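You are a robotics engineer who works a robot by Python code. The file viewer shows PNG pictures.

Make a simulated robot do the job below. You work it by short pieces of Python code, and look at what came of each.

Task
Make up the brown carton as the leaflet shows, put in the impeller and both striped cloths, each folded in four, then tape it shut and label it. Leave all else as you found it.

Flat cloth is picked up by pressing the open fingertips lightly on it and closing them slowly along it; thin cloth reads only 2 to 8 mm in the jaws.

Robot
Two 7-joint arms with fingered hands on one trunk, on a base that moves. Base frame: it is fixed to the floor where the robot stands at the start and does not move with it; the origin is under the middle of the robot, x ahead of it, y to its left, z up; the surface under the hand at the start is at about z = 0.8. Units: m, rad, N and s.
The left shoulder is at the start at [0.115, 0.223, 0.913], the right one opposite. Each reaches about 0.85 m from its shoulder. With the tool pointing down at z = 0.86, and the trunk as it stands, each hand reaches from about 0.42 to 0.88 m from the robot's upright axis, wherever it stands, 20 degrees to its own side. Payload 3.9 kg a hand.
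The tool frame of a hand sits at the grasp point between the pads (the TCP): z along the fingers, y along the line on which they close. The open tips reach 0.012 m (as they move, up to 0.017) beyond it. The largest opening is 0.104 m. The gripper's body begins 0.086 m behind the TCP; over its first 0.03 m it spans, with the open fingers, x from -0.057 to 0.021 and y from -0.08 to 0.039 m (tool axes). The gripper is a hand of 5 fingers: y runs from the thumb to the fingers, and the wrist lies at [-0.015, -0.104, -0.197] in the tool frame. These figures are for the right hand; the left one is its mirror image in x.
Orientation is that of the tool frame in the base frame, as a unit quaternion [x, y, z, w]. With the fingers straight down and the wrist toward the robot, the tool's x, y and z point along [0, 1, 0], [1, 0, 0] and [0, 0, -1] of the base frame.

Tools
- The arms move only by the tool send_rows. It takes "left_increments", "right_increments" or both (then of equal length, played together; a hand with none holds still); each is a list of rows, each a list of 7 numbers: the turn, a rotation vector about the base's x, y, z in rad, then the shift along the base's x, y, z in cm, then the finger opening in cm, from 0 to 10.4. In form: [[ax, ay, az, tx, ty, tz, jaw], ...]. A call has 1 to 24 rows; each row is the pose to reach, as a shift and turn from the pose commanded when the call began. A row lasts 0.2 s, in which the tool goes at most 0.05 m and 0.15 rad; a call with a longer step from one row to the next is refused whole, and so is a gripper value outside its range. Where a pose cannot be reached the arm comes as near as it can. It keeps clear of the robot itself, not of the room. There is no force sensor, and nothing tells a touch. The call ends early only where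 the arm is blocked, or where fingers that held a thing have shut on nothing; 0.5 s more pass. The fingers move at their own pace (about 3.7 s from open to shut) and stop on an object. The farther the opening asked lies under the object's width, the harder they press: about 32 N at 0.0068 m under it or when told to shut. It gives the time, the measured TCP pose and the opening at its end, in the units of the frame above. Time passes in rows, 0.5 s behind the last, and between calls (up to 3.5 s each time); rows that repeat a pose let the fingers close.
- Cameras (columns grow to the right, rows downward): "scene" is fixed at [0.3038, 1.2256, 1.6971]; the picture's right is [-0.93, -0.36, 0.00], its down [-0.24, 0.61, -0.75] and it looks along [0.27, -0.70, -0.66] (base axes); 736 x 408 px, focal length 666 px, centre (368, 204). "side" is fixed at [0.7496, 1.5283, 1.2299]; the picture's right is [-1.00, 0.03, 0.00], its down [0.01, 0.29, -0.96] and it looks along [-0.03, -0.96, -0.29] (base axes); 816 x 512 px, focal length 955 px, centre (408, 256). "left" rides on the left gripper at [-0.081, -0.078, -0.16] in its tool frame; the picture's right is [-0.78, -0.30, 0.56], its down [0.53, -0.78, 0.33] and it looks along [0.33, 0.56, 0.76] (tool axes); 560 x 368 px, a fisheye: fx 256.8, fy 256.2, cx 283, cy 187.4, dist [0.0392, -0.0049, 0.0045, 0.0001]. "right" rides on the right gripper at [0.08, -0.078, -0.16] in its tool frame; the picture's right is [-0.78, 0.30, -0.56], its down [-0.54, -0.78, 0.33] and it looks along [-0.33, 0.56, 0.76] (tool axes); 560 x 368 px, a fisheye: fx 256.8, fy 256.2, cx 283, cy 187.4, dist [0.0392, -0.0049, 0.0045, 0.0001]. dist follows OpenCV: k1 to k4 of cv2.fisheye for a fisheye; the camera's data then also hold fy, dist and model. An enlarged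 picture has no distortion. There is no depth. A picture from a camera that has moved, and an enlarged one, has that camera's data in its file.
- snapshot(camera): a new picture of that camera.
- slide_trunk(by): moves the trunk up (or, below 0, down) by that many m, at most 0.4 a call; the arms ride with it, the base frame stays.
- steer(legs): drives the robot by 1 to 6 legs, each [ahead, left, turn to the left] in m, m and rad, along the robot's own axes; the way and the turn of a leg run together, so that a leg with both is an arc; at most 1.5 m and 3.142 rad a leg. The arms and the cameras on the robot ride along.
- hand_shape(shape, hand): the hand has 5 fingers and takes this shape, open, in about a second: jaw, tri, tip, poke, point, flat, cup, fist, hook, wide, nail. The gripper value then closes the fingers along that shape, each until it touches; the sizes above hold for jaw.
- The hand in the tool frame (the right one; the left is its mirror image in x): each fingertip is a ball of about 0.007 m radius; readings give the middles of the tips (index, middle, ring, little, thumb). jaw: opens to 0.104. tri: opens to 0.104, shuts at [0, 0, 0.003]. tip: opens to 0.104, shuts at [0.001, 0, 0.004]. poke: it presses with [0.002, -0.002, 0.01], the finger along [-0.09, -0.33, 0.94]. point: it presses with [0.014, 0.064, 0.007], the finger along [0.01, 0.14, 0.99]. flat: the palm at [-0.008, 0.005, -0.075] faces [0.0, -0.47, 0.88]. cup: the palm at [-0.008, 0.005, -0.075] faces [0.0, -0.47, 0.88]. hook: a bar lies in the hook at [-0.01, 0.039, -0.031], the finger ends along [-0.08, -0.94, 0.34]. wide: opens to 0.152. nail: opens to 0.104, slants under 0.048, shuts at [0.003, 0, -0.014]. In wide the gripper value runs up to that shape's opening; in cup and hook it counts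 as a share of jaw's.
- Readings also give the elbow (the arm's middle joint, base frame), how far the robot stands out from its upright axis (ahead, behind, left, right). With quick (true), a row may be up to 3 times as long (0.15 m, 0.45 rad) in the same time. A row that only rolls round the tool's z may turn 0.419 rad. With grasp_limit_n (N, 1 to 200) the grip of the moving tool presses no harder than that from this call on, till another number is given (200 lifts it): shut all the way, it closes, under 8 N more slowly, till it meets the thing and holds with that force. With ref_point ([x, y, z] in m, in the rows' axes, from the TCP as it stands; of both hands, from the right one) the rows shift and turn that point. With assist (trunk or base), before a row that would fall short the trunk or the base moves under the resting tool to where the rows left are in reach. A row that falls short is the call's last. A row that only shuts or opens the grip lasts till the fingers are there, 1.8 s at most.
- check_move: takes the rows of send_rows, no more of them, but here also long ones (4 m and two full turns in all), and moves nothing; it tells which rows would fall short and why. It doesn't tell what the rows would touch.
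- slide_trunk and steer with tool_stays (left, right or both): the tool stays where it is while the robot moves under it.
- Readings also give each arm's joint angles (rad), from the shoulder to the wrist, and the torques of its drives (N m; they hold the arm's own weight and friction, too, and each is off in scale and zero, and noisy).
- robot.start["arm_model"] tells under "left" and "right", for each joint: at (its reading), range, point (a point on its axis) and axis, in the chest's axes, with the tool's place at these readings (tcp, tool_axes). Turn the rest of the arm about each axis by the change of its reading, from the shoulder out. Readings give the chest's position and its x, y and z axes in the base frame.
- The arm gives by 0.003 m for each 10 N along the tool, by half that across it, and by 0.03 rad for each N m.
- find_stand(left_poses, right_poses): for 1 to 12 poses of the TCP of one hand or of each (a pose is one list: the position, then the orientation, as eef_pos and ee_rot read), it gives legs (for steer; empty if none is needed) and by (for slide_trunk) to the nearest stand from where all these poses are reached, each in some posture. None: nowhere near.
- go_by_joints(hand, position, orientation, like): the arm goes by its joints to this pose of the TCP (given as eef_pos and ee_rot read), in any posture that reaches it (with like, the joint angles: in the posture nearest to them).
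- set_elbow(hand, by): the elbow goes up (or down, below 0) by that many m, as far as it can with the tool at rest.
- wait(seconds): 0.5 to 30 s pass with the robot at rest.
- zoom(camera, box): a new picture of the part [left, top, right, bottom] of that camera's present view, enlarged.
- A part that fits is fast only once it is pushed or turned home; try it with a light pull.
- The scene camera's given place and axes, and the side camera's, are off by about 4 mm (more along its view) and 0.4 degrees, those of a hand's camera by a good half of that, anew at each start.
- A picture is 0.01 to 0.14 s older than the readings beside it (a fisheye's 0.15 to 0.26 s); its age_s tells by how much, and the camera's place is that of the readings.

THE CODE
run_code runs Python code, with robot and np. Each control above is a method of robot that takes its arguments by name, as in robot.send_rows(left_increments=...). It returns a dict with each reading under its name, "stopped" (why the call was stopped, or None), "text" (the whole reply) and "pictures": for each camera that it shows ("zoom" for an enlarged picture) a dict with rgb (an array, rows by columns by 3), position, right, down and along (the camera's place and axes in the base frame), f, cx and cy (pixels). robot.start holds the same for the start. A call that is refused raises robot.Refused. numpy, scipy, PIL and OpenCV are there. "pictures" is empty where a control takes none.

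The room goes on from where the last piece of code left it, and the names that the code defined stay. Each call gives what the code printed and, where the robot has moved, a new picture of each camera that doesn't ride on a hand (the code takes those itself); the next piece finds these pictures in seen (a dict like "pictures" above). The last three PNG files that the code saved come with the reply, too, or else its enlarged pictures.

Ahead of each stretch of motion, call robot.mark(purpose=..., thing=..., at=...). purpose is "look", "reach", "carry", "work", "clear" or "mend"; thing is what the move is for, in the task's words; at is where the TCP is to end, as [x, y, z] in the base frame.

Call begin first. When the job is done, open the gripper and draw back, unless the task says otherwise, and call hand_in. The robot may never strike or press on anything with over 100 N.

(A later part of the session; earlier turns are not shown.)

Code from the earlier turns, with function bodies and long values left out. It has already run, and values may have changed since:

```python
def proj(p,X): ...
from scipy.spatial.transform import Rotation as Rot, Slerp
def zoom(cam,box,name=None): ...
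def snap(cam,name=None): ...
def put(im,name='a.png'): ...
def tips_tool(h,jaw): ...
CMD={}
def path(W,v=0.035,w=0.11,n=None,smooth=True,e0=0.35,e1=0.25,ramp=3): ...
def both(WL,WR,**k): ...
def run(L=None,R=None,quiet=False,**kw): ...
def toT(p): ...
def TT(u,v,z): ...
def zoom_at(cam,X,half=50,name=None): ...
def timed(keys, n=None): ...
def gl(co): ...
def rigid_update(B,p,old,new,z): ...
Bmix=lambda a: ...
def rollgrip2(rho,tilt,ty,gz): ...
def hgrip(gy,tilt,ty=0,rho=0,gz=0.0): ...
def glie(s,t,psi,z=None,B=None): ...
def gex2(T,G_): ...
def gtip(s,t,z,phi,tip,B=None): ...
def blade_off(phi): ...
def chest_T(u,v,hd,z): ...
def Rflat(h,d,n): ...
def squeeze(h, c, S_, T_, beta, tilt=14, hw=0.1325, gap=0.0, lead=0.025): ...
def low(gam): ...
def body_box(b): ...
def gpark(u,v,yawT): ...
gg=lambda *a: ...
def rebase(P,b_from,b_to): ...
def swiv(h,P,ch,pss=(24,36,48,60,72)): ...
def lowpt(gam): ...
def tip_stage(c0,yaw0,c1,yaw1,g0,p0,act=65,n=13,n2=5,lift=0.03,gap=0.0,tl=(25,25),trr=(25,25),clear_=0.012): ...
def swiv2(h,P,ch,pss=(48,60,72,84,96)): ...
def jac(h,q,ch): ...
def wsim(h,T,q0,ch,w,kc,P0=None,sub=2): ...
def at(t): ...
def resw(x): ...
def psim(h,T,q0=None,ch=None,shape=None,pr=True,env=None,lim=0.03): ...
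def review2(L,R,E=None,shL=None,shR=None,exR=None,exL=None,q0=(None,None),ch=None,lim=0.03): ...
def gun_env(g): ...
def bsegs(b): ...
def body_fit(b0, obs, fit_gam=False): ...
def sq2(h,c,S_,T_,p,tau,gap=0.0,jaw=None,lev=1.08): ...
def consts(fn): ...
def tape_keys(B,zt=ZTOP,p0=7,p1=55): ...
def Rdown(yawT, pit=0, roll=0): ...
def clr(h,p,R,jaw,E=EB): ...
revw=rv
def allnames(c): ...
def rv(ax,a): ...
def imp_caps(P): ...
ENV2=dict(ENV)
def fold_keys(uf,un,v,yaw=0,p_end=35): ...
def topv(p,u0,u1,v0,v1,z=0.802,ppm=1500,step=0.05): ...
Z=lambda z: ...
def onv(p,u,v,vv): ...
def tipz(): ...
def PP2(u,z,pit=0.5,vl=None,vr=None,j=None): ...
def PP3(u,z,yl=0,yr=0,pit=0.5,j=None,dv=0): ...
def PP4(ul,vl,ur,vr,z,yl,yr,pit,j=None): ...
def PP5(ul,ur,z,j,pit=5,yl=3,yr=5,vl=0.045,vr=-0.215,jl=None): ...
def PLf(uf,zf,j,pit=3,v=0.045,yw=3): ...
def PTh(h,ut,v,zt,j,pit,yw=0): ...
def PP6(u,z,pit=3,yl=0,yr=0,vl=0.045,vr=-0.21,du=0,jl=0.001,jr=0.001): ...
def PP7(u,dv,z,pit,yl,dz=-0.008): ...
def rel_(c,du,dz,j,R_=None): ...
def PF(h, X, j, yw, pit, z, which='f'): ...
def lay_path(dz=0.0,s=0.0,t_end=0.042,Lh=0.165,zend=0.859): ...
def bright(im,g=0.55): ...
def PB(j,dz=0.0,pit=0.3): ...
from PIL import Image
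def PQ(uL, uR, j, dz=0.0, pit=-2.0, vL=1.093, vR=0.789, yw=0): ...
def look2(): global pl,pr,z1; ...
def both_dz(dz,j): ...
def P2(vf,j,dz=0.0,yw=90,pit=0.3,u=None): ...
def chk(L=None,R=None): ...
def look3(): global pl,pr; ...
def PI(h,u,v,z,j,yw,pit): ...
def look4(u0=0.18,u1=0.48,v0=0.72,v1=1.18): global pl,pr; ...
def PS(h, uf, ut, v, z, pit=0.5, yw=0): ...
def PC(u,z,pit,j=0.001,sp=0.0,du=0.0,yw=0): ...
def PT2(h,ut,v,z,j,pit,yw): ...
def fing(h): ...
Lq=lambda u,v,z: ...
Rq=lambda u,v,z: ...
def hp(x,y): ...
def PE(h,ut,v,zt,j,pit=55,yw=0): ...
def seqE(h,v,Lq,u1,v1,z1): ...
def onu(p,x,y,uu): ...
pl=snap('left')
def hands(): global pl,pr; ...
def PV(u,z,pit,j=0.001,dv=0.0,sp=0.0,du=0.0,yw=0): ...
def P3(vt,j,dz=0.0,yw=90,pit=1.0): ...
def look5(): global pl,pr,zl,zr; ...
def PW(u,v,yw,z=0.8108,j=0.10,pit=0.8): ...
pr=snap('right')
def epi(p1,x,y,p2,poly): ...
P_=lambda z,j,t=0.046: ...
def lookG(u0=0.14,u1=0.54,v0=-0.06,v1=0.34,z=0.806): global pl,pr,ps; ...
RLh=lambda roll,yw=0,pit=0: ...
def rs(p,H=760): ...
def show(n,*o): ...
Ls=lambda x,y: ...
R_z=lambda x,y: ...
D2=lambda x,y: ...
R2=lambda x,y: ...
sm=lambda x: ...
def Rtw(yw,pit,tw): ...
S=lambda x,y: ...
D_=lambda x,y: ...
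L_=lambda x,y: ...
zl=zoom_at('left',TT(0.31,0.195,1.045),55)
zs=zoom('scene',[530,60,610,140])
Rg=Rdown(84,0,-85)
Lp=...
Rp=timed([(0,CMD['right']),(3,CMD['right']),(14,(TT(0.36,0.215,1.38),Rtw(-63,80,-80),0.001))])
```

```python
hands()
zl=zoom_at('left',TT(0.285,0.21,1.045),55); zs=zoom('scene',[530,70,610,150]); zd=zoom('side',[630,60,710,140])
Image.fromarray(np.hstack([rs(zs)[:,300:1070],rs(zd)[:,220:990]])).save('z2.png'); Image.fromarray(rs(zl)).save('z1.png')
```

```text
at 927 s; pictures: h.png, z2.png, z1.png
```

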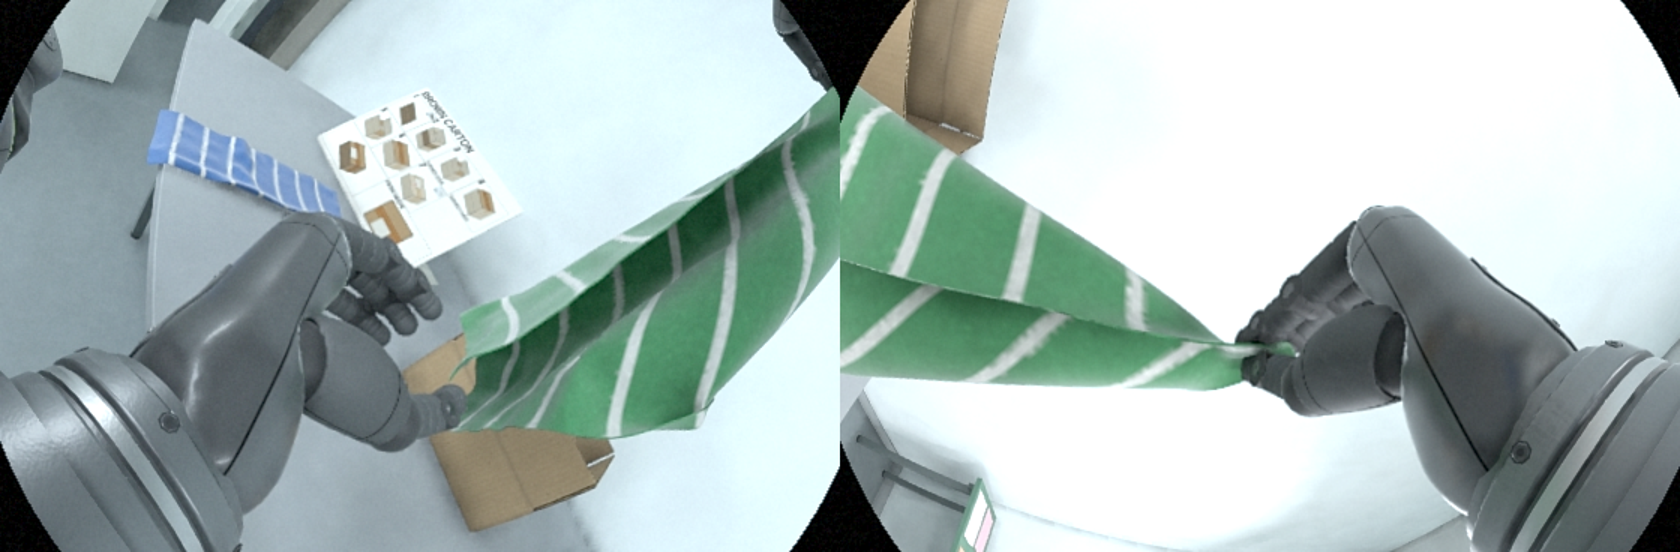

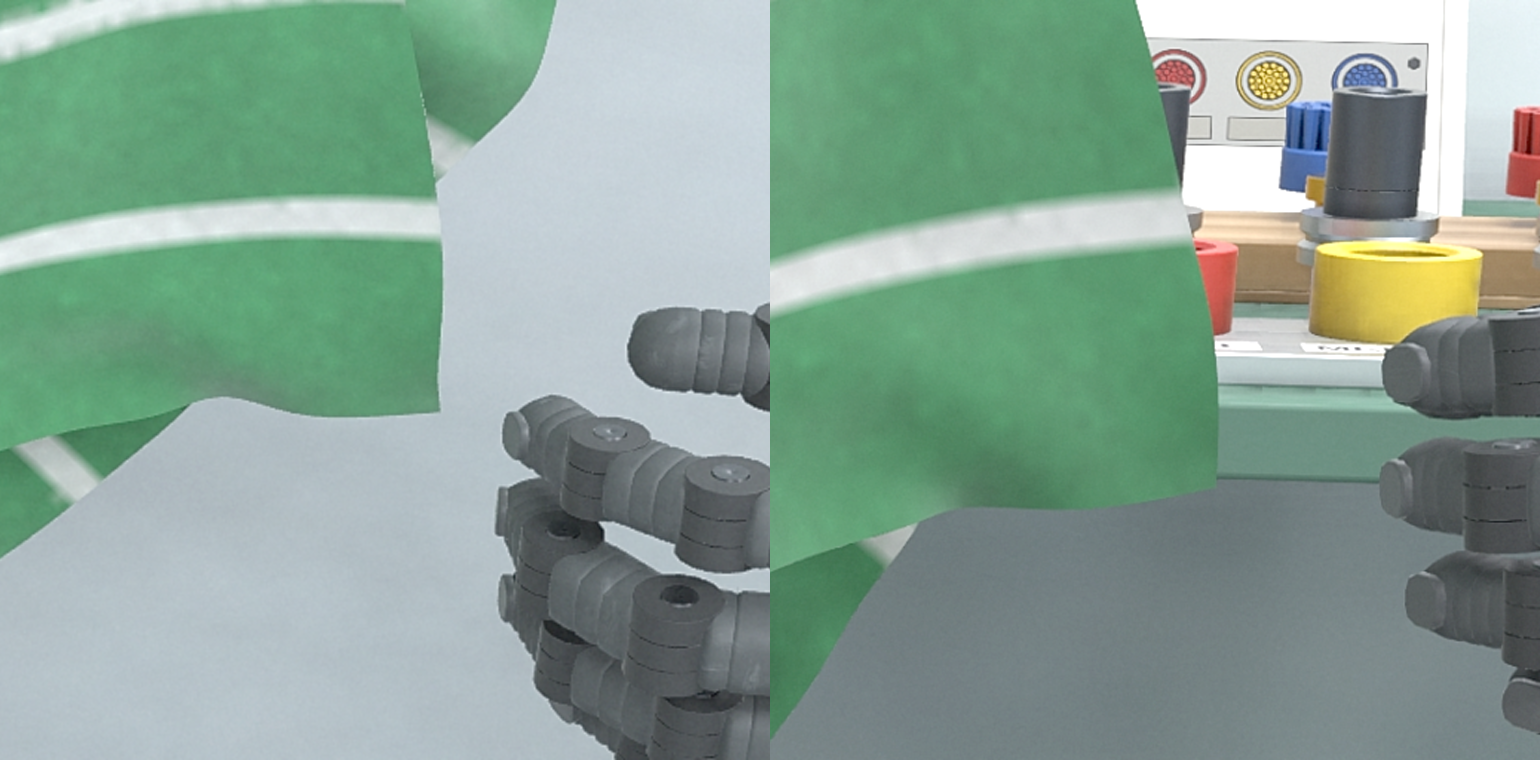

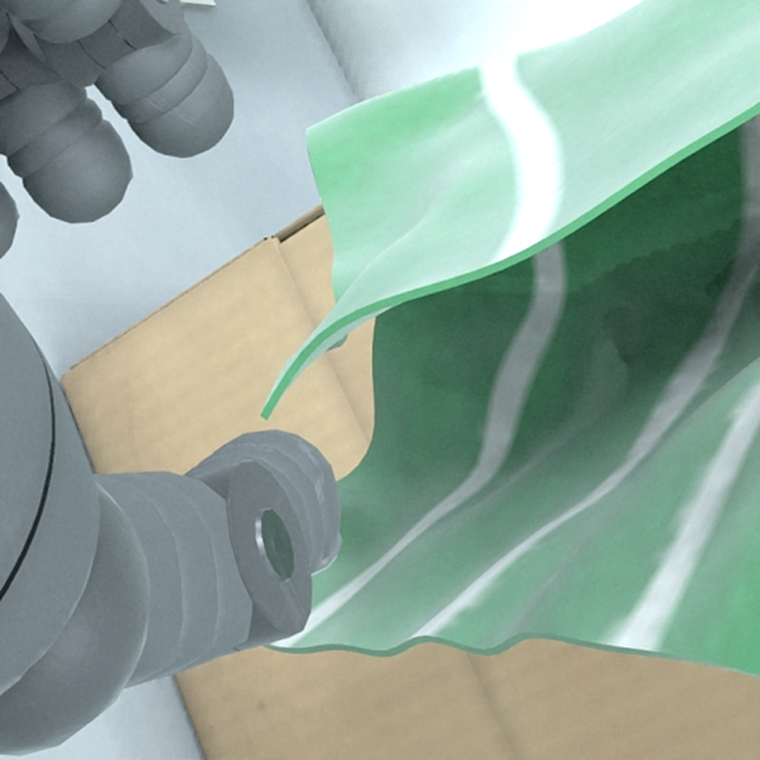

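```python
S=lambda x,y:(zs,(x+300)*408/760,y*408/760)
D_=lambda x,y:(zd,(x-770+220)*512/760,y*512/760)
L_=lambda x,y:(zl,x*560/760,y*560/760)
_=show('A',S(440,411),D_(1217,487),L_(265,418))
_=show('Astripe',S(439,220),D_(1185,215),L_(527,252))
_=show('dent',S(222,397),D_(960,507),L_(335,300))
ix=CMD['left'][0]+CMD['left'][1]@np.array(tips_tool('left',0.0364)[0]); print('index',toT(ix),proj(zd,ix)*760/512+[550,0],proj(zs,ix)*760/408-[300,0])
```

```text
A [0.282  0.2091 1.0276] [np.float64(1.4), np.float64(4.5), np.float64(3.3)]
Astripe [0.29   0.2123 1.0692] [np.float64(1.3), np.float64(4.2), np.float64(6.1)]
dent [0.3197 0.229  1.0272] [np.float64(4.2), np.float64(7.7), np.float64(3.7)]
index [0.2517 0.2393 1.0517] [1451.2864  355.006 ] [570.2839 426.9892]
at 927 s; pictures: none, as the robot has not moved
```

```python
robot.mark(purpose='reach',thing='green striped cloth (second corner)',at=TT(0.305,0.217,1.045).tolist())
Lp=[(TT(0.257,0.214,1.046),Rg,0.036),(TT(0.273,0.214,1.046),Rg,0.036),(TT(0.289,0.215,1.046),Rg,0.036),(TT(0.300,0.217,1.045),Rg,0.033),(TT(0.305,0.218,1.045),Rg,0.026),(TT(0.305,0.218,1.045),Rg,0.001),(TT(0.305,0.218,1.045),Rg,0.001)]
try: run(Lp,None)
except RuntimeError as e: print('stop',e)
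hands()
zl=zoom_at('left',TT(0.305,0.218,1.045),55); zs=zoom('scene',[530,70,610,150])
Image.fromarray(np.hstack([rs(zl),rs(zs)[:,300:1070]])).save('z1.png')
print(np.linalg.norm(CMD['left'][0]-CMD['right'][0]))
```

```text
left p [0.3458 0.1498 1.0442] err mm [ 1.4  1.8 -0.8] deg [ 0.1 -0.2  0.1] w 0.0 q [0.958, -0.035, -1.258, 1.442, -0.675, -1.852, 2.911]
right p [0.3984 0.1325 1.38  ] err mm [ 0.9 -0.9  0. ] deg [-0.  -0.   0.2] w 0.0 q [2.187, -0.223, -1.848, 0.817, 0.735, -1.47, 0.12]
0.33949815905244607
at 931 s; pictures: scene, side, h.png, z1.png
```

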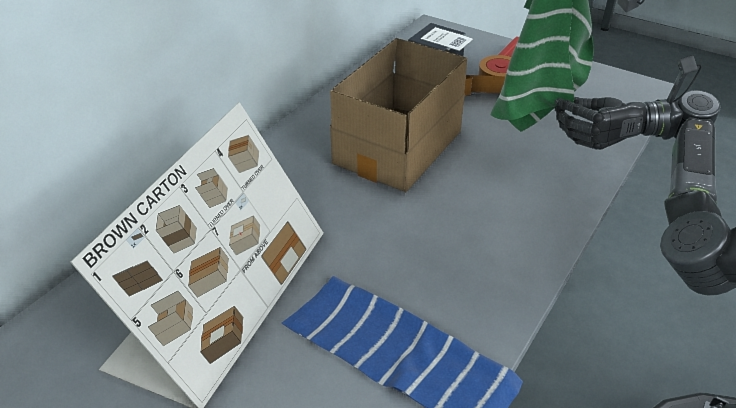

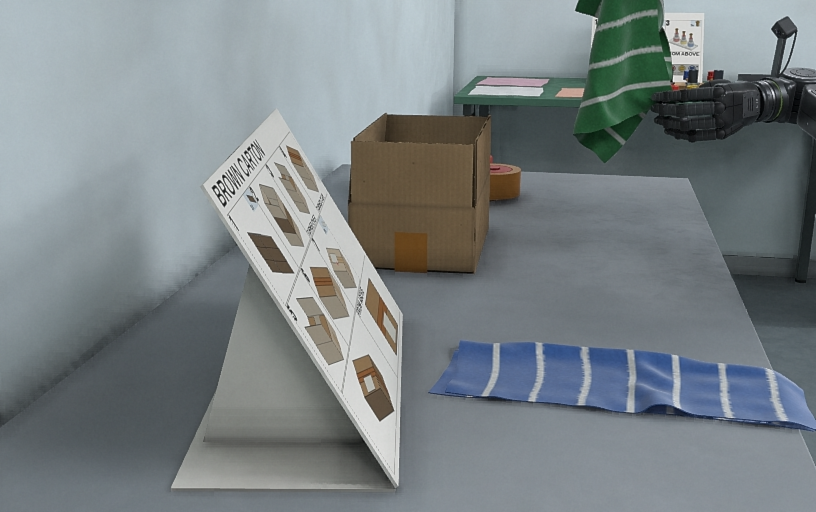

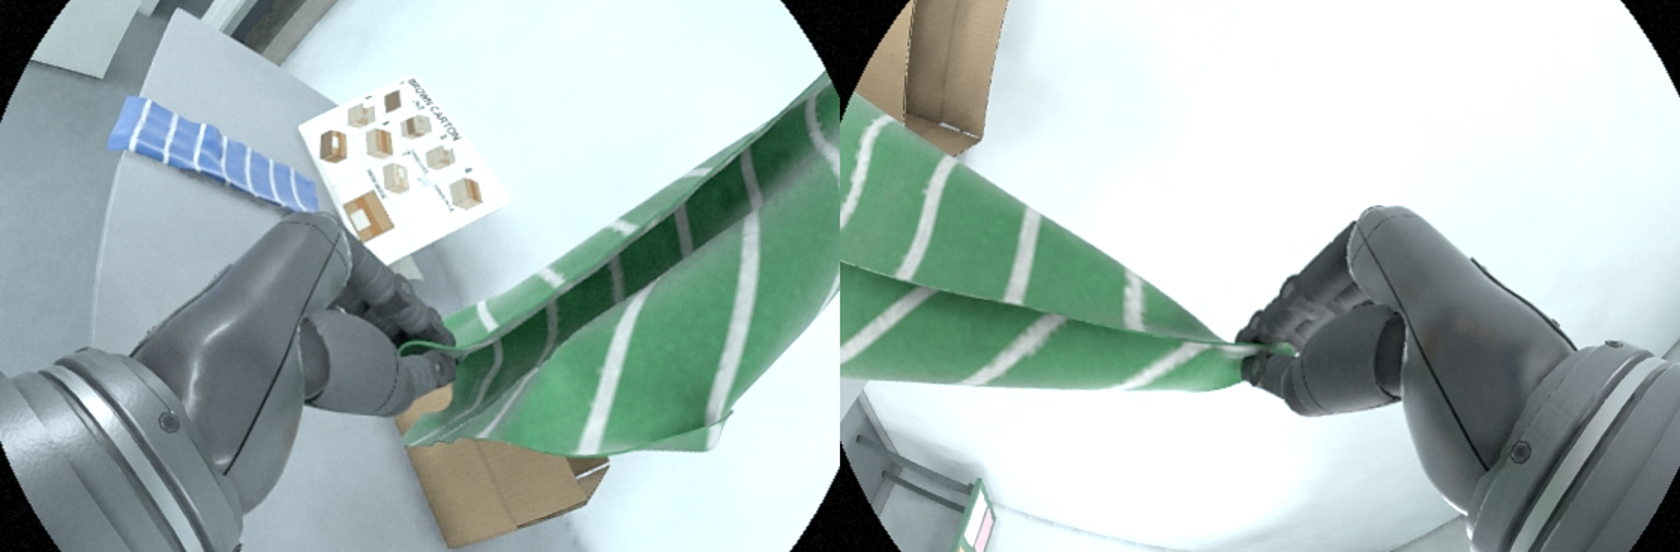

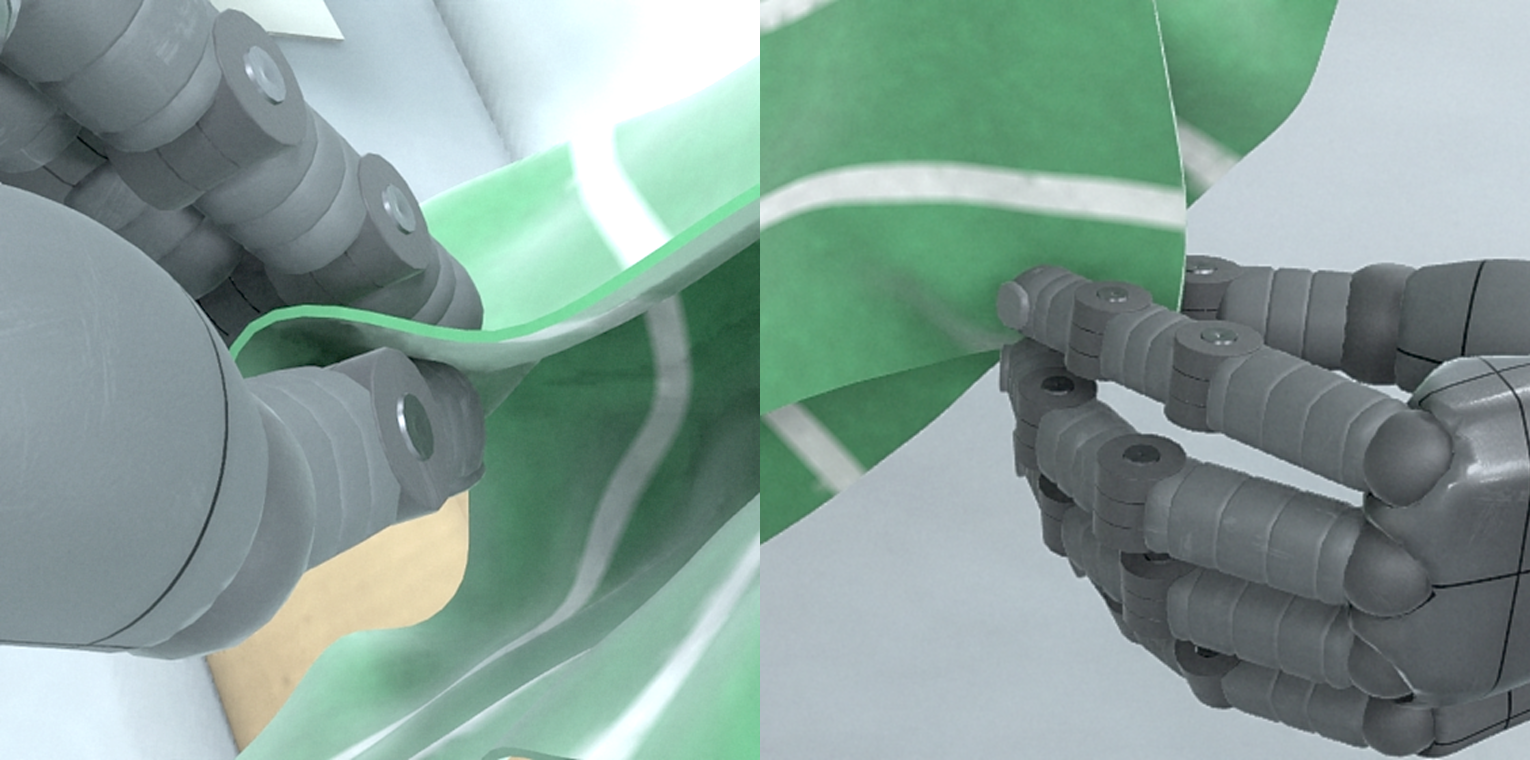

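```python
def spread(n,mid,dend,RLe,RRe,sag=0.025,up=0.04):
    pl0,Rl0,_j=CMD['left']; pr0,Rr0,_j=CMD['right']
    a0=toT(pl0); b0=toT(pr0); th0=np.arctan2(a0[2]-b0[2],a0[1]-b0[1]); d0=np.hypot(a0[2]-b0[2],a0[1]-b0[1])
    sm=lambda x:x*x*(3-2*x)
    SL=Slerp([0,1],Rot.from_matrix([Rl0,RLe])); SR=Slerp([0,1],Rot.from_matrix([Rr0,RRe])); Lp=[];Rp=[]
    for i in range(1,n+1):
        s=0.7*sm(i/n)+0.3*i/n; th=th0*(1-s); d=d0*(1-s)+dend*s-sag*np.sin(np.pi*s)
        m=(a0+b0)/2*(1-s)+np.array(mid)*s+np.array([0,0,up*np.sin(np.pi*s)])
        e=np.array([(a0[0]-b0[0])*(1-s),d*np.cos(th),d*np.sin(th)])/2
        Lp.append((TT(*(m+e)),SL(s).as_matrix(),0.001)); Rp.append((TT(*(m-e)),SR(s).as_matrix(),0.001))
    return Lp,Rp
Lp,Rp=spread(22,(0.28,0.228,1.125),0.338,Rdown(0,20),Rdown(0,20))
_=revw(Lp,Rp,ENV2); chk(Lp,Rp)
```

```text
left n 22 ikerr 0.0000 margin 0.14 (J7 row 0) elbow z min 0.996 q [ 1.39  0.73 -1.03  1.94  0.68 -1.49  0.99] {}
right n 22 ikerr 0.0000 margin 0.19 (J2 row 0) elbow z min 1.222 q [ 1.71  0.81 -1.45  1.95  0.81 -1.32  1.2 ] {}
 arms 0.098 row 13 chest 0.222 steps [0.014, 0.111] [0.023, 0.083]
  near: 
every row is in reach
left fingertips at the last pose, as now bent (base frame): [[0.362, 0.323, 1.122], [0.364, 0.339, 1.12], [0.365, 0.357, 1.123], [0.366, 0.372, 1.137], [0.353, 0.331, 1.118]]
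right fingertips at the last pose, as now bent (base frame): [[0.291, 0.004, 1.121], [0.287, -0.013, 1.12], [0.281, -0.03, 1.124], [0.275, -0.043, 1.138], [0.28, -0.003, 1.119]]
at 931 s; pictures: scene, side
```

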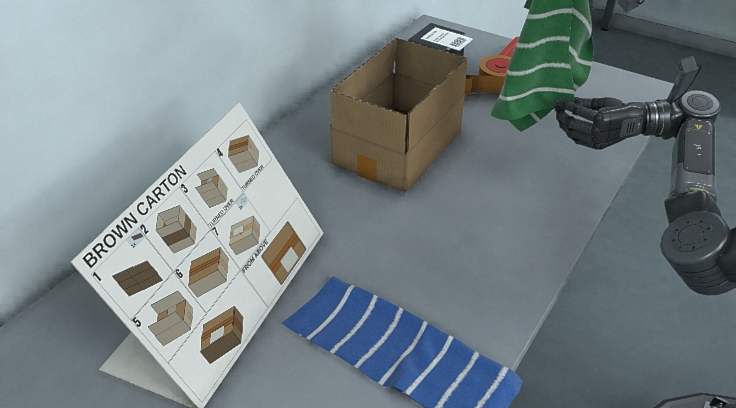

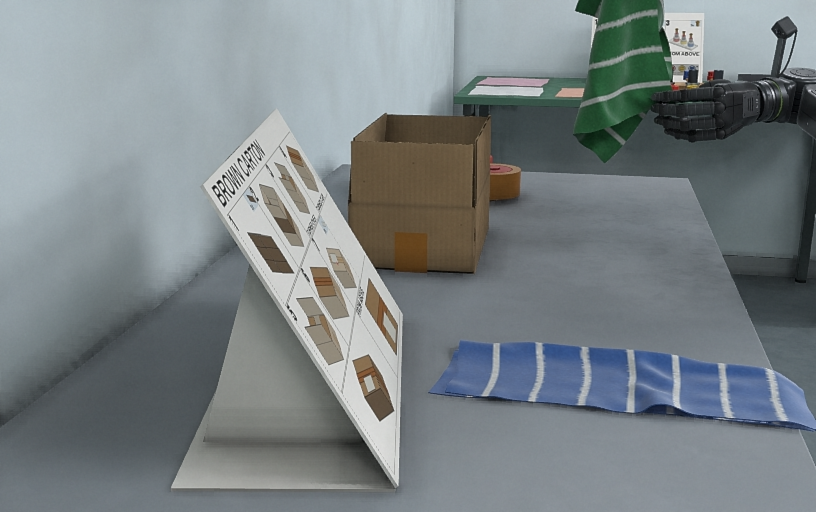

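```python
robot.mark(purpose='work',thing='green striped cloth',at=TT(0.28,0.228,1.125).tolist())
try: run(Lp,Rp)
except RuntimeError as e: print('stop',e)
hands()
```

```text
left p [0.3592 0.329  1.1245] err mm [ 1.1  0.8 -0.5] deg [-0.2  0.3 -0.2] w 0.0 q [1.407, 0.745, -1.054, 1.943, 0.7, -1.477, 1.005]
right p [ 0.2875 -0.0023  1.1247] err mm [ 1.4 -0.3 -0.3] deg [0.1 0.2 0. ] w 0.0 q [1.595, 0.799, -1.299, 1.946, 0.775, -1.384, 1.131]
at 937 s; pictures: scene, side, h.png
```

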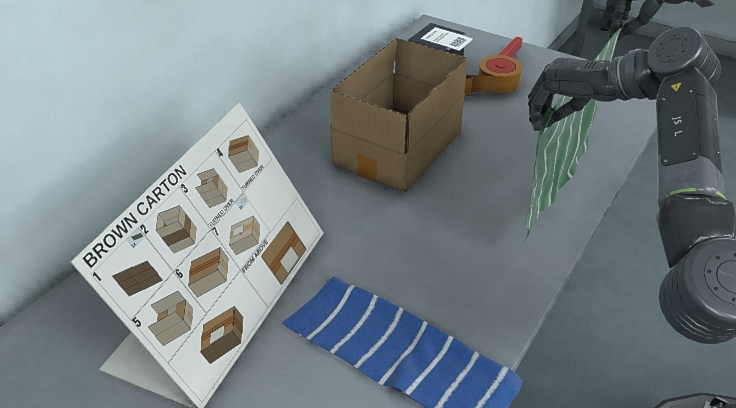

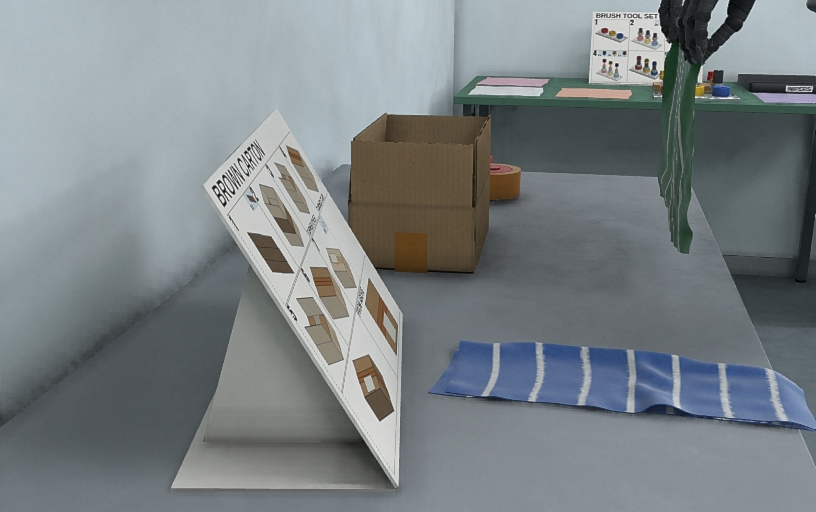

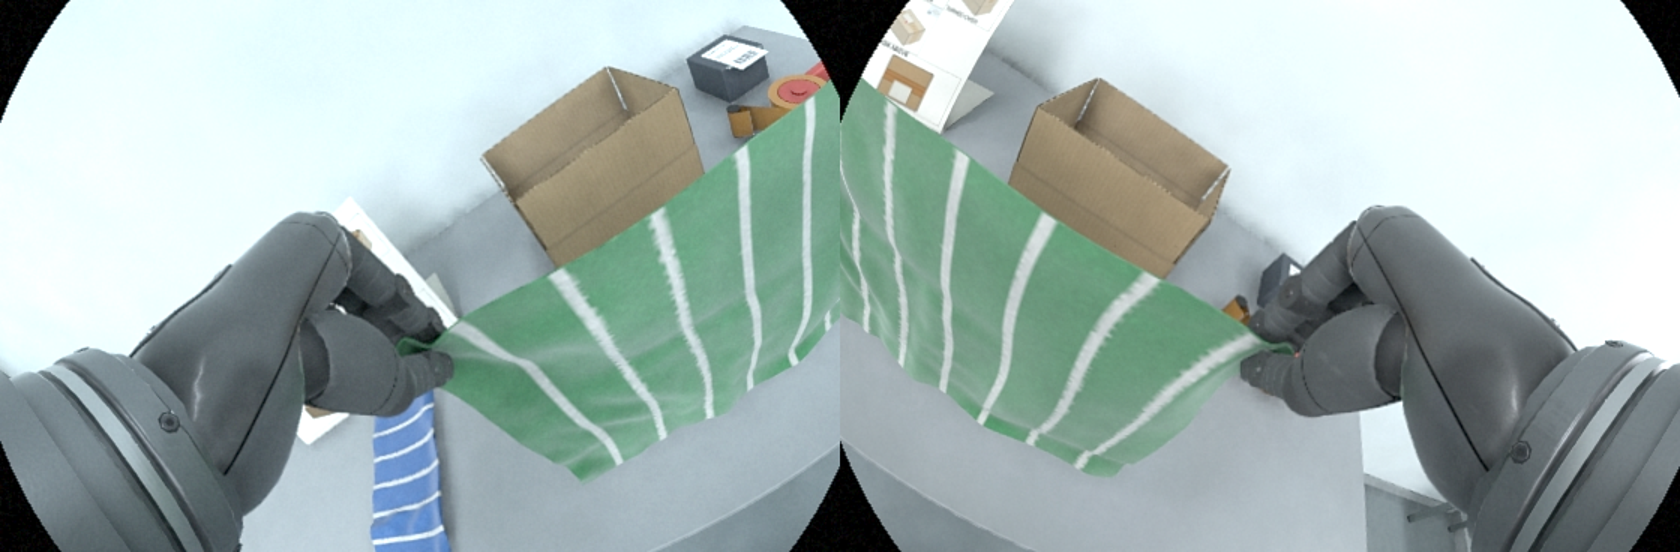

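```python
ps=snap('scene'); pd=snap('side')
zs=zoom('scene',[500,190,580,260]); zd=zoom('side',[640,170,720,270]); zl=zoom('left',[350,280,430,350]); zr=zoom('right',[140,275,220,345])
Image.fromarray(np.hstack([rs(zs,500),rs(zd,500)])).save('z1.png'); Image.fromarray(np.hstack([rs(zl,500),rs(zr,500)])).save('z2.png')
print(toT(onu(pl,582/1.5,481/1.5,0.28)) if False else onu(pl,582/1.5,481/1.5,0.28), onu(pr,(1118-840)/1.5,474/1.5,0.28))
_=show('BL',(pl,582/1.5,481/1.5),(ps,526,243))
```

```text
[0.28   0.4157 0.8507] [0.28   0.0414 0.882 ]
BL [0.2699 0.4102 0.8725] [np.float64(2.0), np.float64(1.8)]
at 937 s; pictures: z1.png, z2.png
```

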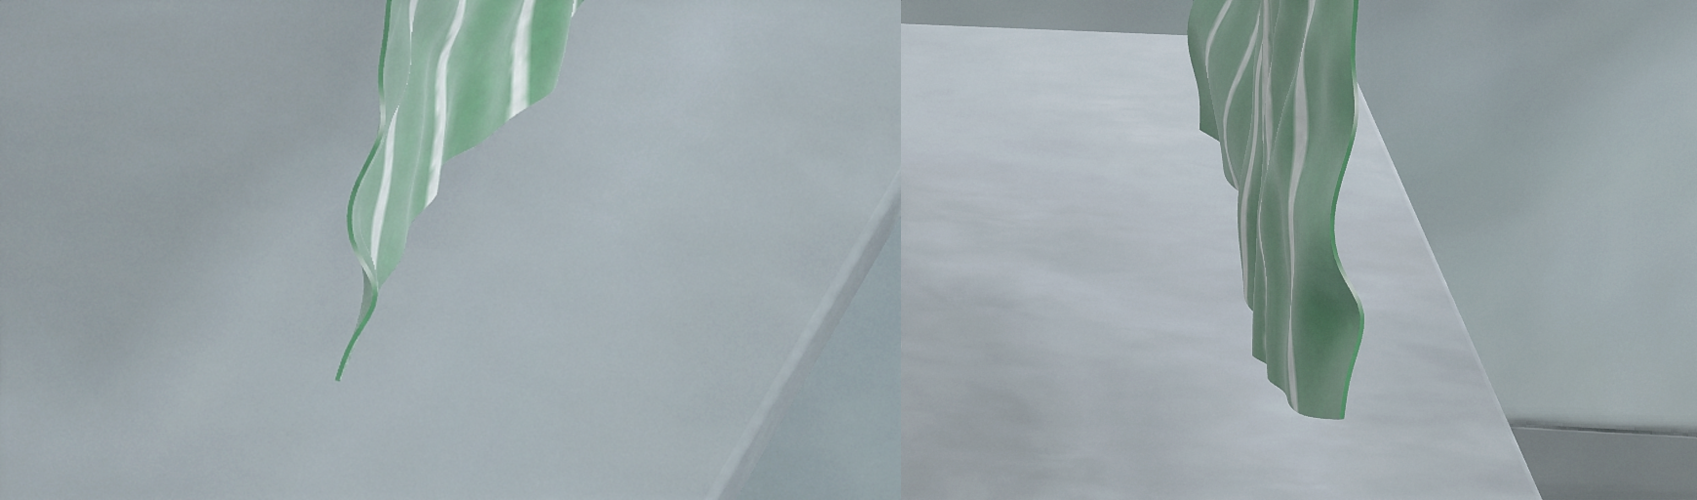

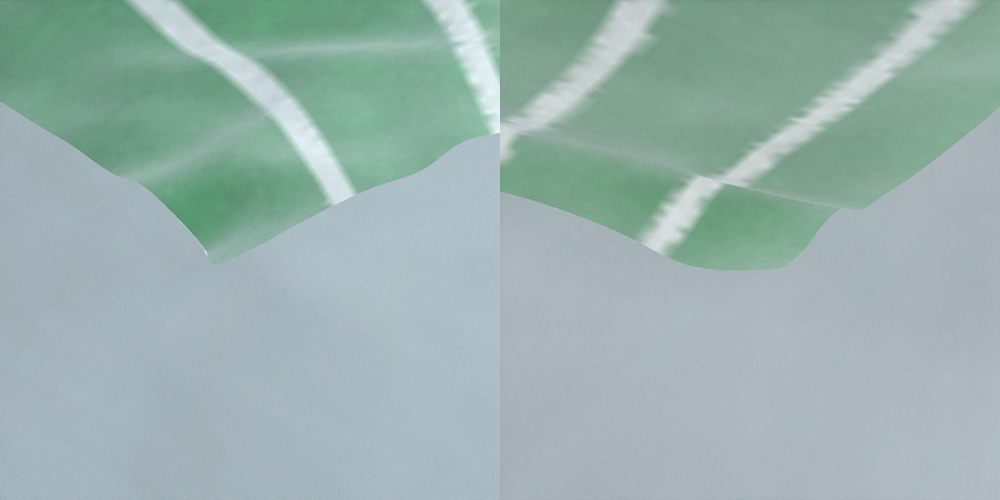

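```python
vL_=0.397; vR_=0.059
K2=[PC(0.277,1.085,18),PC(0.283,1.066,17),PC(0.303,1.048,15),PC(0.34,1.021,13),PC(0.395,0.976,10),PC(0.452,0.928,8)]
L1,R1=both([k[0] for k in K2],[k[1] for k in K2],n=22)
_=revw(L1,R1,ENV2)
robot.mark(purpose='work',thing='green striped cloth',at=TT(0.452,0.228,0.928).tolist())
try: run(L1,R1)
except RuntimeError as e: print('stop',e)
lookG(0.24,0.54,0.0,0.46,0.803); hands()
```

```text
left n 22 ikerr 0.0000 margin 0.53 (J6 row 0) elbow z min 1.105 q [ 1.29  0.29 -1.15  0.82  0.73 -0.91  0.58] {}
right n 22 ikerr 0.0000 margin 0.55 (J4 row 2) elbow z min 1.126 q [ 1.37  0.33 -1.35  0.84  0.86 -0.87  0.67] {}
 arms 0.138 row 0 chest 0.249 steps [0.015, 0.018] [0.014, 0.018]
  near: 
left p [0.528  0.2926 0.9276] err mm [ 1.8  1.  -0.4] deg [-0.  -0.1  0.1] w 0.0 q [1.304, 0.311, -1.175, 0.848, 0.745, -0.916, 0.609]
right p [ 0.4551 -0.039   0.9281] err mm [ 0.9 -0.4 -0.9] deg [-0.1  0.2 -0.2] w 0.0 q [1.382, 0.342, -1.381, 0.866, 0.866, -0.869, 0.702]
at 942 s; pictures: scene, side, a.png, h.png
```

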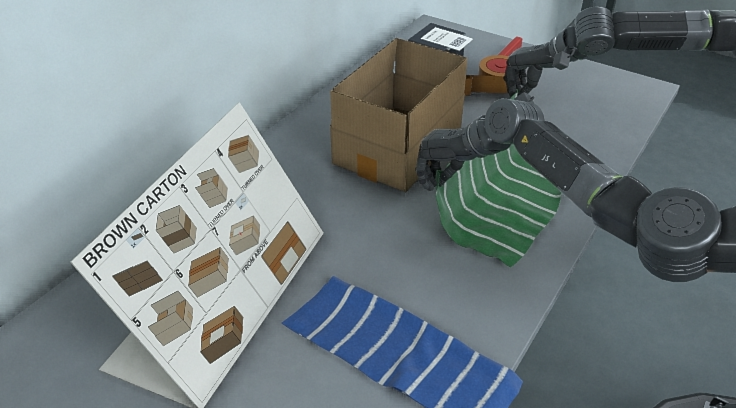

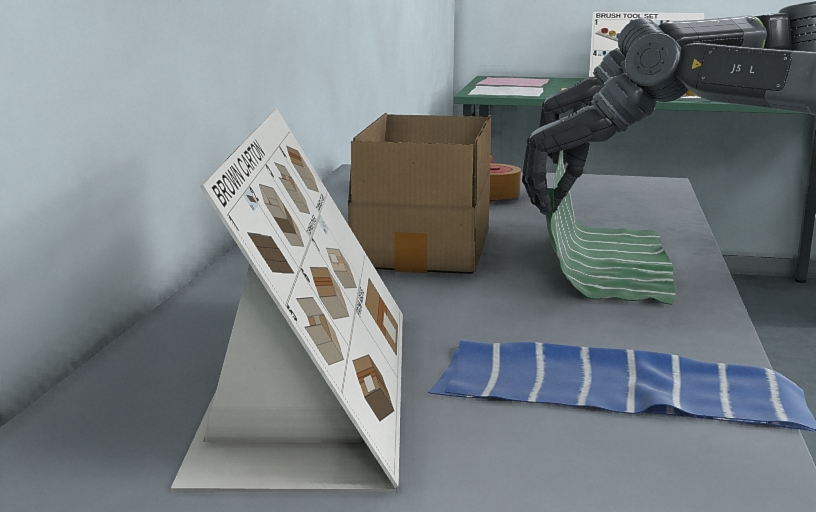

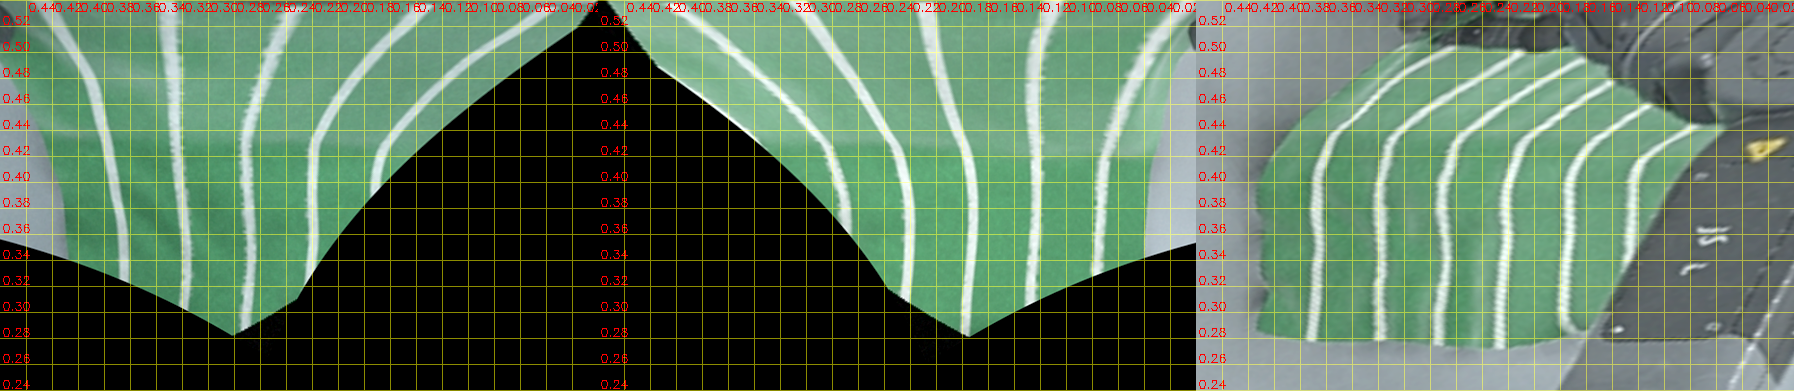

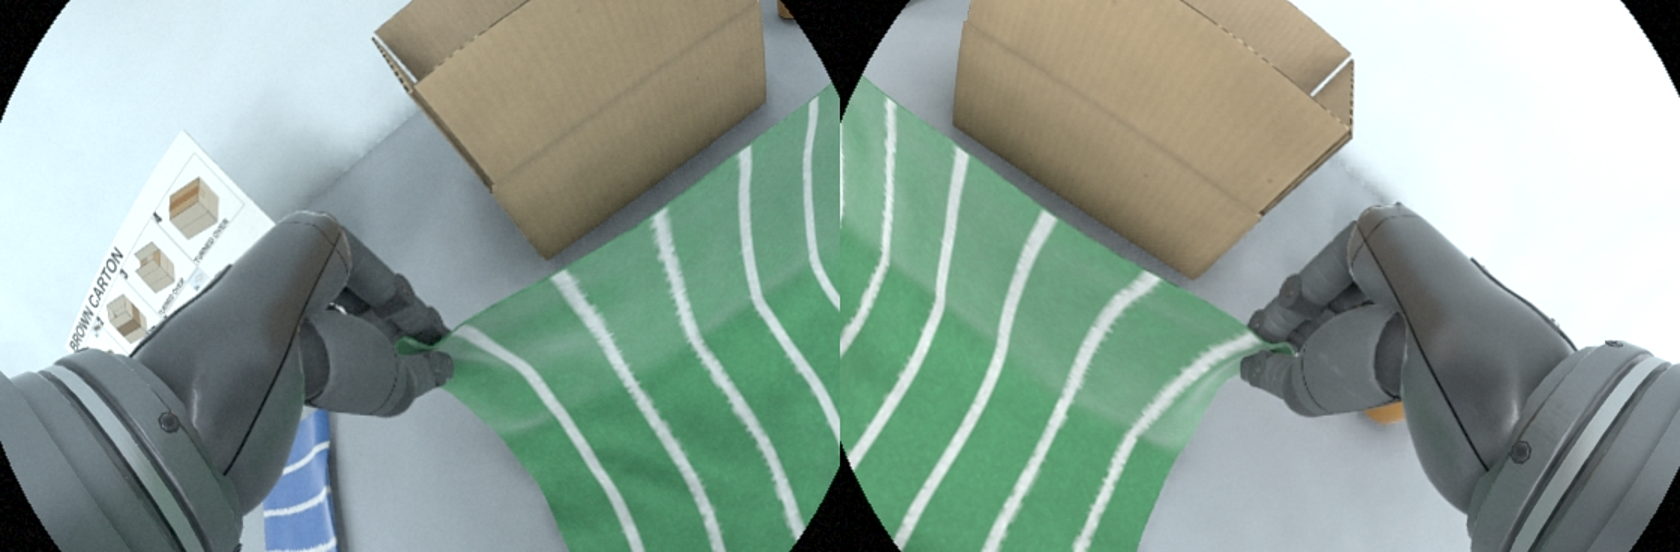

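```python
K2=[PC(0.42,0.926,10),PC(0.378,0.894,18),PC(0.343,0.865,27),PC(0.322,0.846,33)]
L1,R1=both([k[0] for k in K2],[k[1] for k in K2],n=15)
robot.mark(purpose='work',thing='green striped cloth',at=TT(0.322,0.228,0.846).tolist())
try: run(L1,R1)
except RuntimeError as e: print('stop',e)
lookG(0.22,0.48,0.0,0.46,0.803); hands()
z1=zoom('side',[560,190,720,320]); put(bright(z1['rgb'],0.7),'z1.png')
```

```text
left p [0.3998 0.3204 0.8449] err mm [ 0.6  1.1 -1.1] deg [0.  0.2 0. ] w 0.0 q [0.782, 0.656, -1.183, 1.641, -0.269, -0.894, 1.428]
right p [ 0.3277 -0.0115  0.8465] err mm [ 0.5 -0.5 -0.5] deg [ 0.1  0.1 -0. ] w 0.0 q [0.935, 0.693, -1.403, 1.651, -0.25, -0.942, 1.592]
at 945 s; pictures: scene, side, a.png, h.png, z1.png
```

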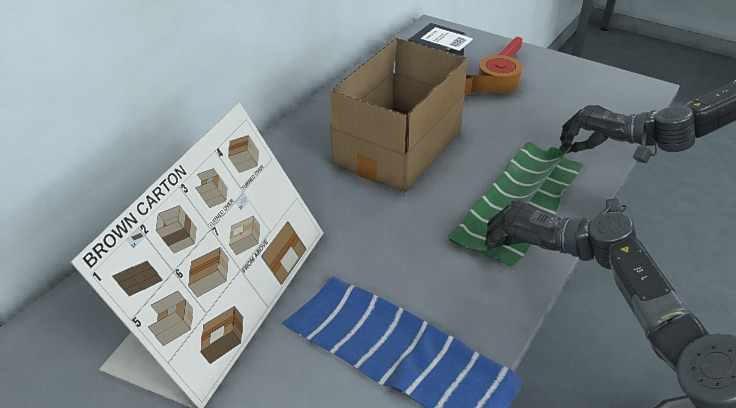

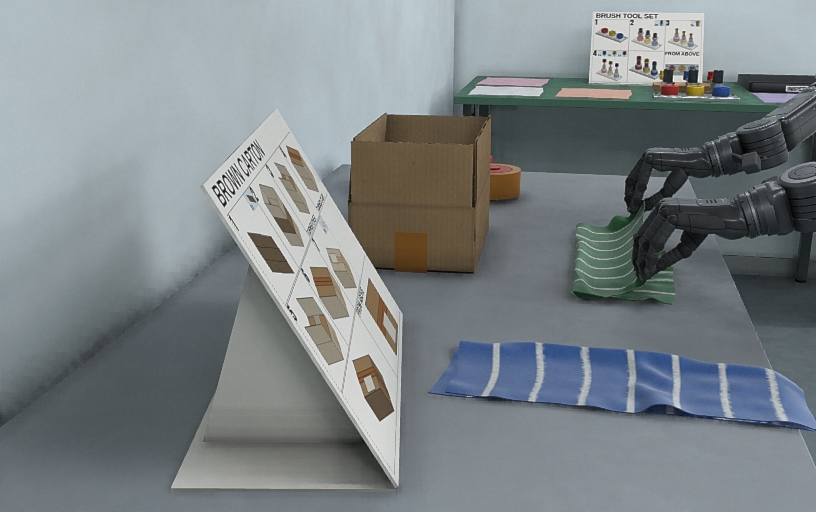

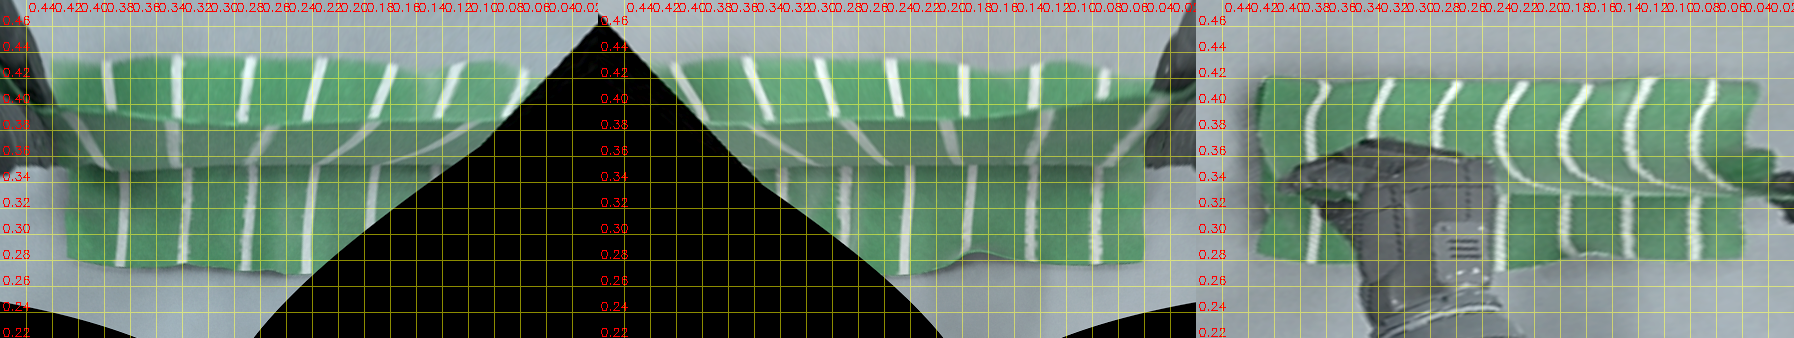

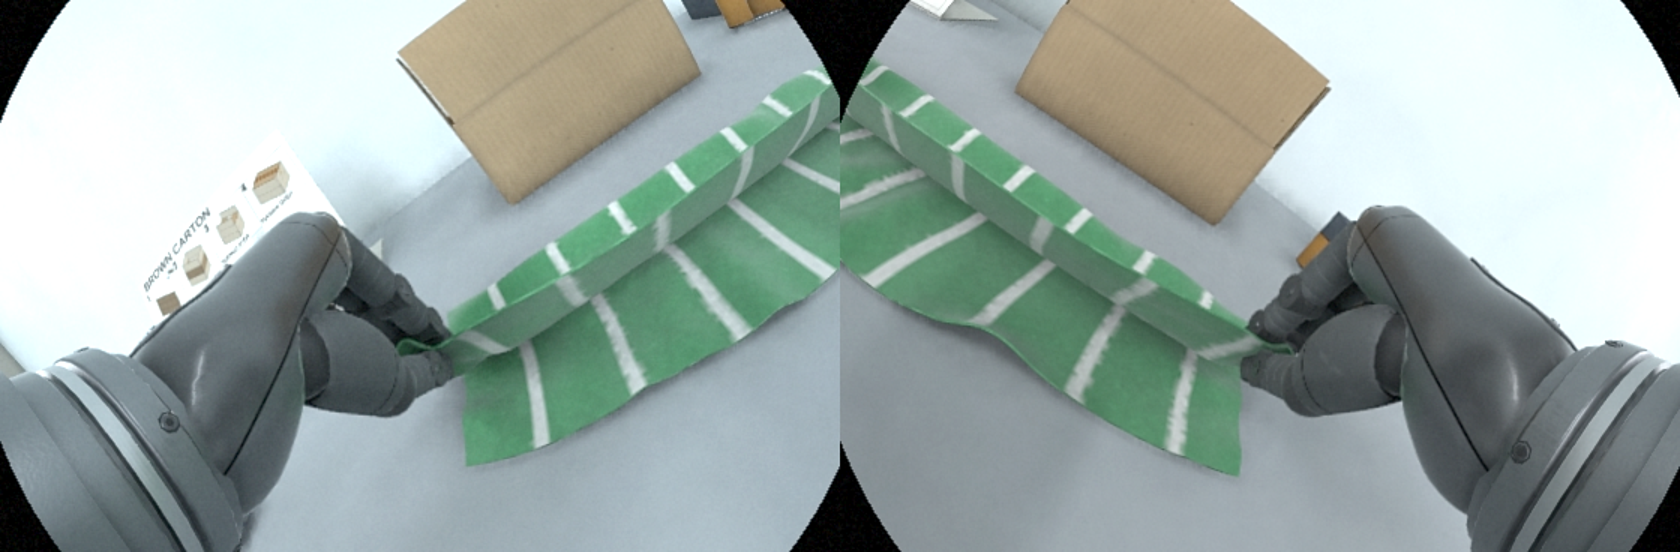

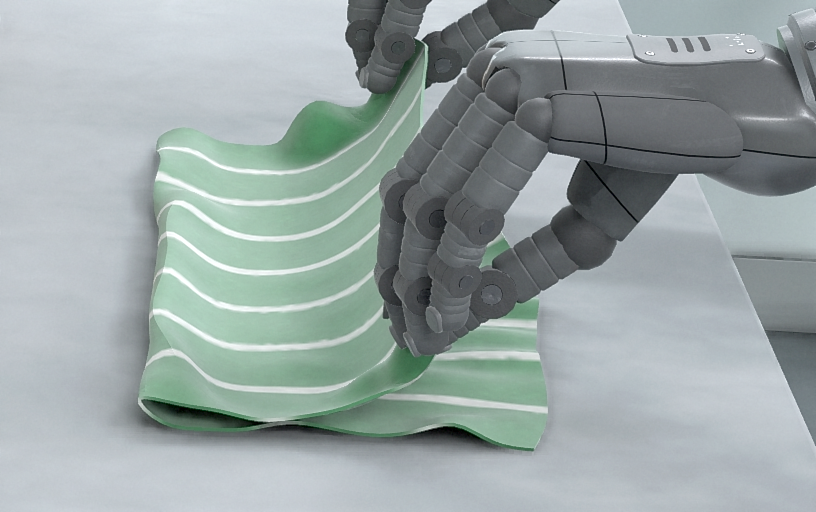

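```python
def chk1(h,P):
    p0,R0,_=CMD[h]
    rows=[list(map(float,np.r_[Rot.from_matrix(R_@R0.T).as_rotvec(),(p-p0)*100,j*100])) for p,R_,j in P]
    r=robot.check_move(**{h+'_increments':rows}); return r['text'].split('\n')[0][:260]
for yw,v in ((90,0.225),(80,0.225),(70,0.225),(-10,0.225),(-20,0.225),(-30,0.225),(-20,0.15),(-30,0.15)):
    print(yw,v,chk1('right',[PW(0.35,0.12,yw/2,0.86),PW(0.349,v,yw)]))
for yw,v in ((-90,0.225),(-80,0.225),(-70,0.225),(10,0.225),(20,0.225),(30,0.225)):
    print('L',yw,v,chk1('left',[PW(0.35,0.33,yw/2,0.86),PW(0.349,v,yw)]))
```

```text
90 0.225 right hand would fall short: row 2 (row 2: the arm is stretched; short by 0.033 m and 0.227 rad; the last pose is in reach with the trunk moved by -0.2 m; with assist the robot looks for a place from which the rows are in reach)
80 0.225 right hand would fall short: row 2 (row 2: the arm is stretched; short by 0.015 m and 0.087 rad; the last pose is in reach with the trunk moved by -0.15 m; with assist the robot looks for a place from which the rows are in reach)
70 0.225 every row is in reach
-10 0.225 every row is in reach
-20 0.225 every row is in reach
-30 0.225 every row is in reach
-20 0.15 every row is in reach
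-30 0.15 every row is in reach
L -90 0.225 left hand would fall short: row 2 (row 2: the arm is stretched; short by 0.035 m and 0.244 rad; the last pose is in reach with the trunk moved by -0.2 m; with assist the robot looks for a place from which the rows are in reach)
L -80 0.225 left hand would fall short: row 2 (row 2: the arm is stretched; short by 0.019 m and 0.122 rad; the last pose is in reach with the trunk moved by -0.15 m; with assist the robot looks for a place from which the rows are in reach)
L -70 0.225 every row is in reach
L 10 0.225 every row is in reach
L 20 0.225 every row is in reach
L 30 0.225 every row is in reach
at 945 s; pictures: scene, side
```

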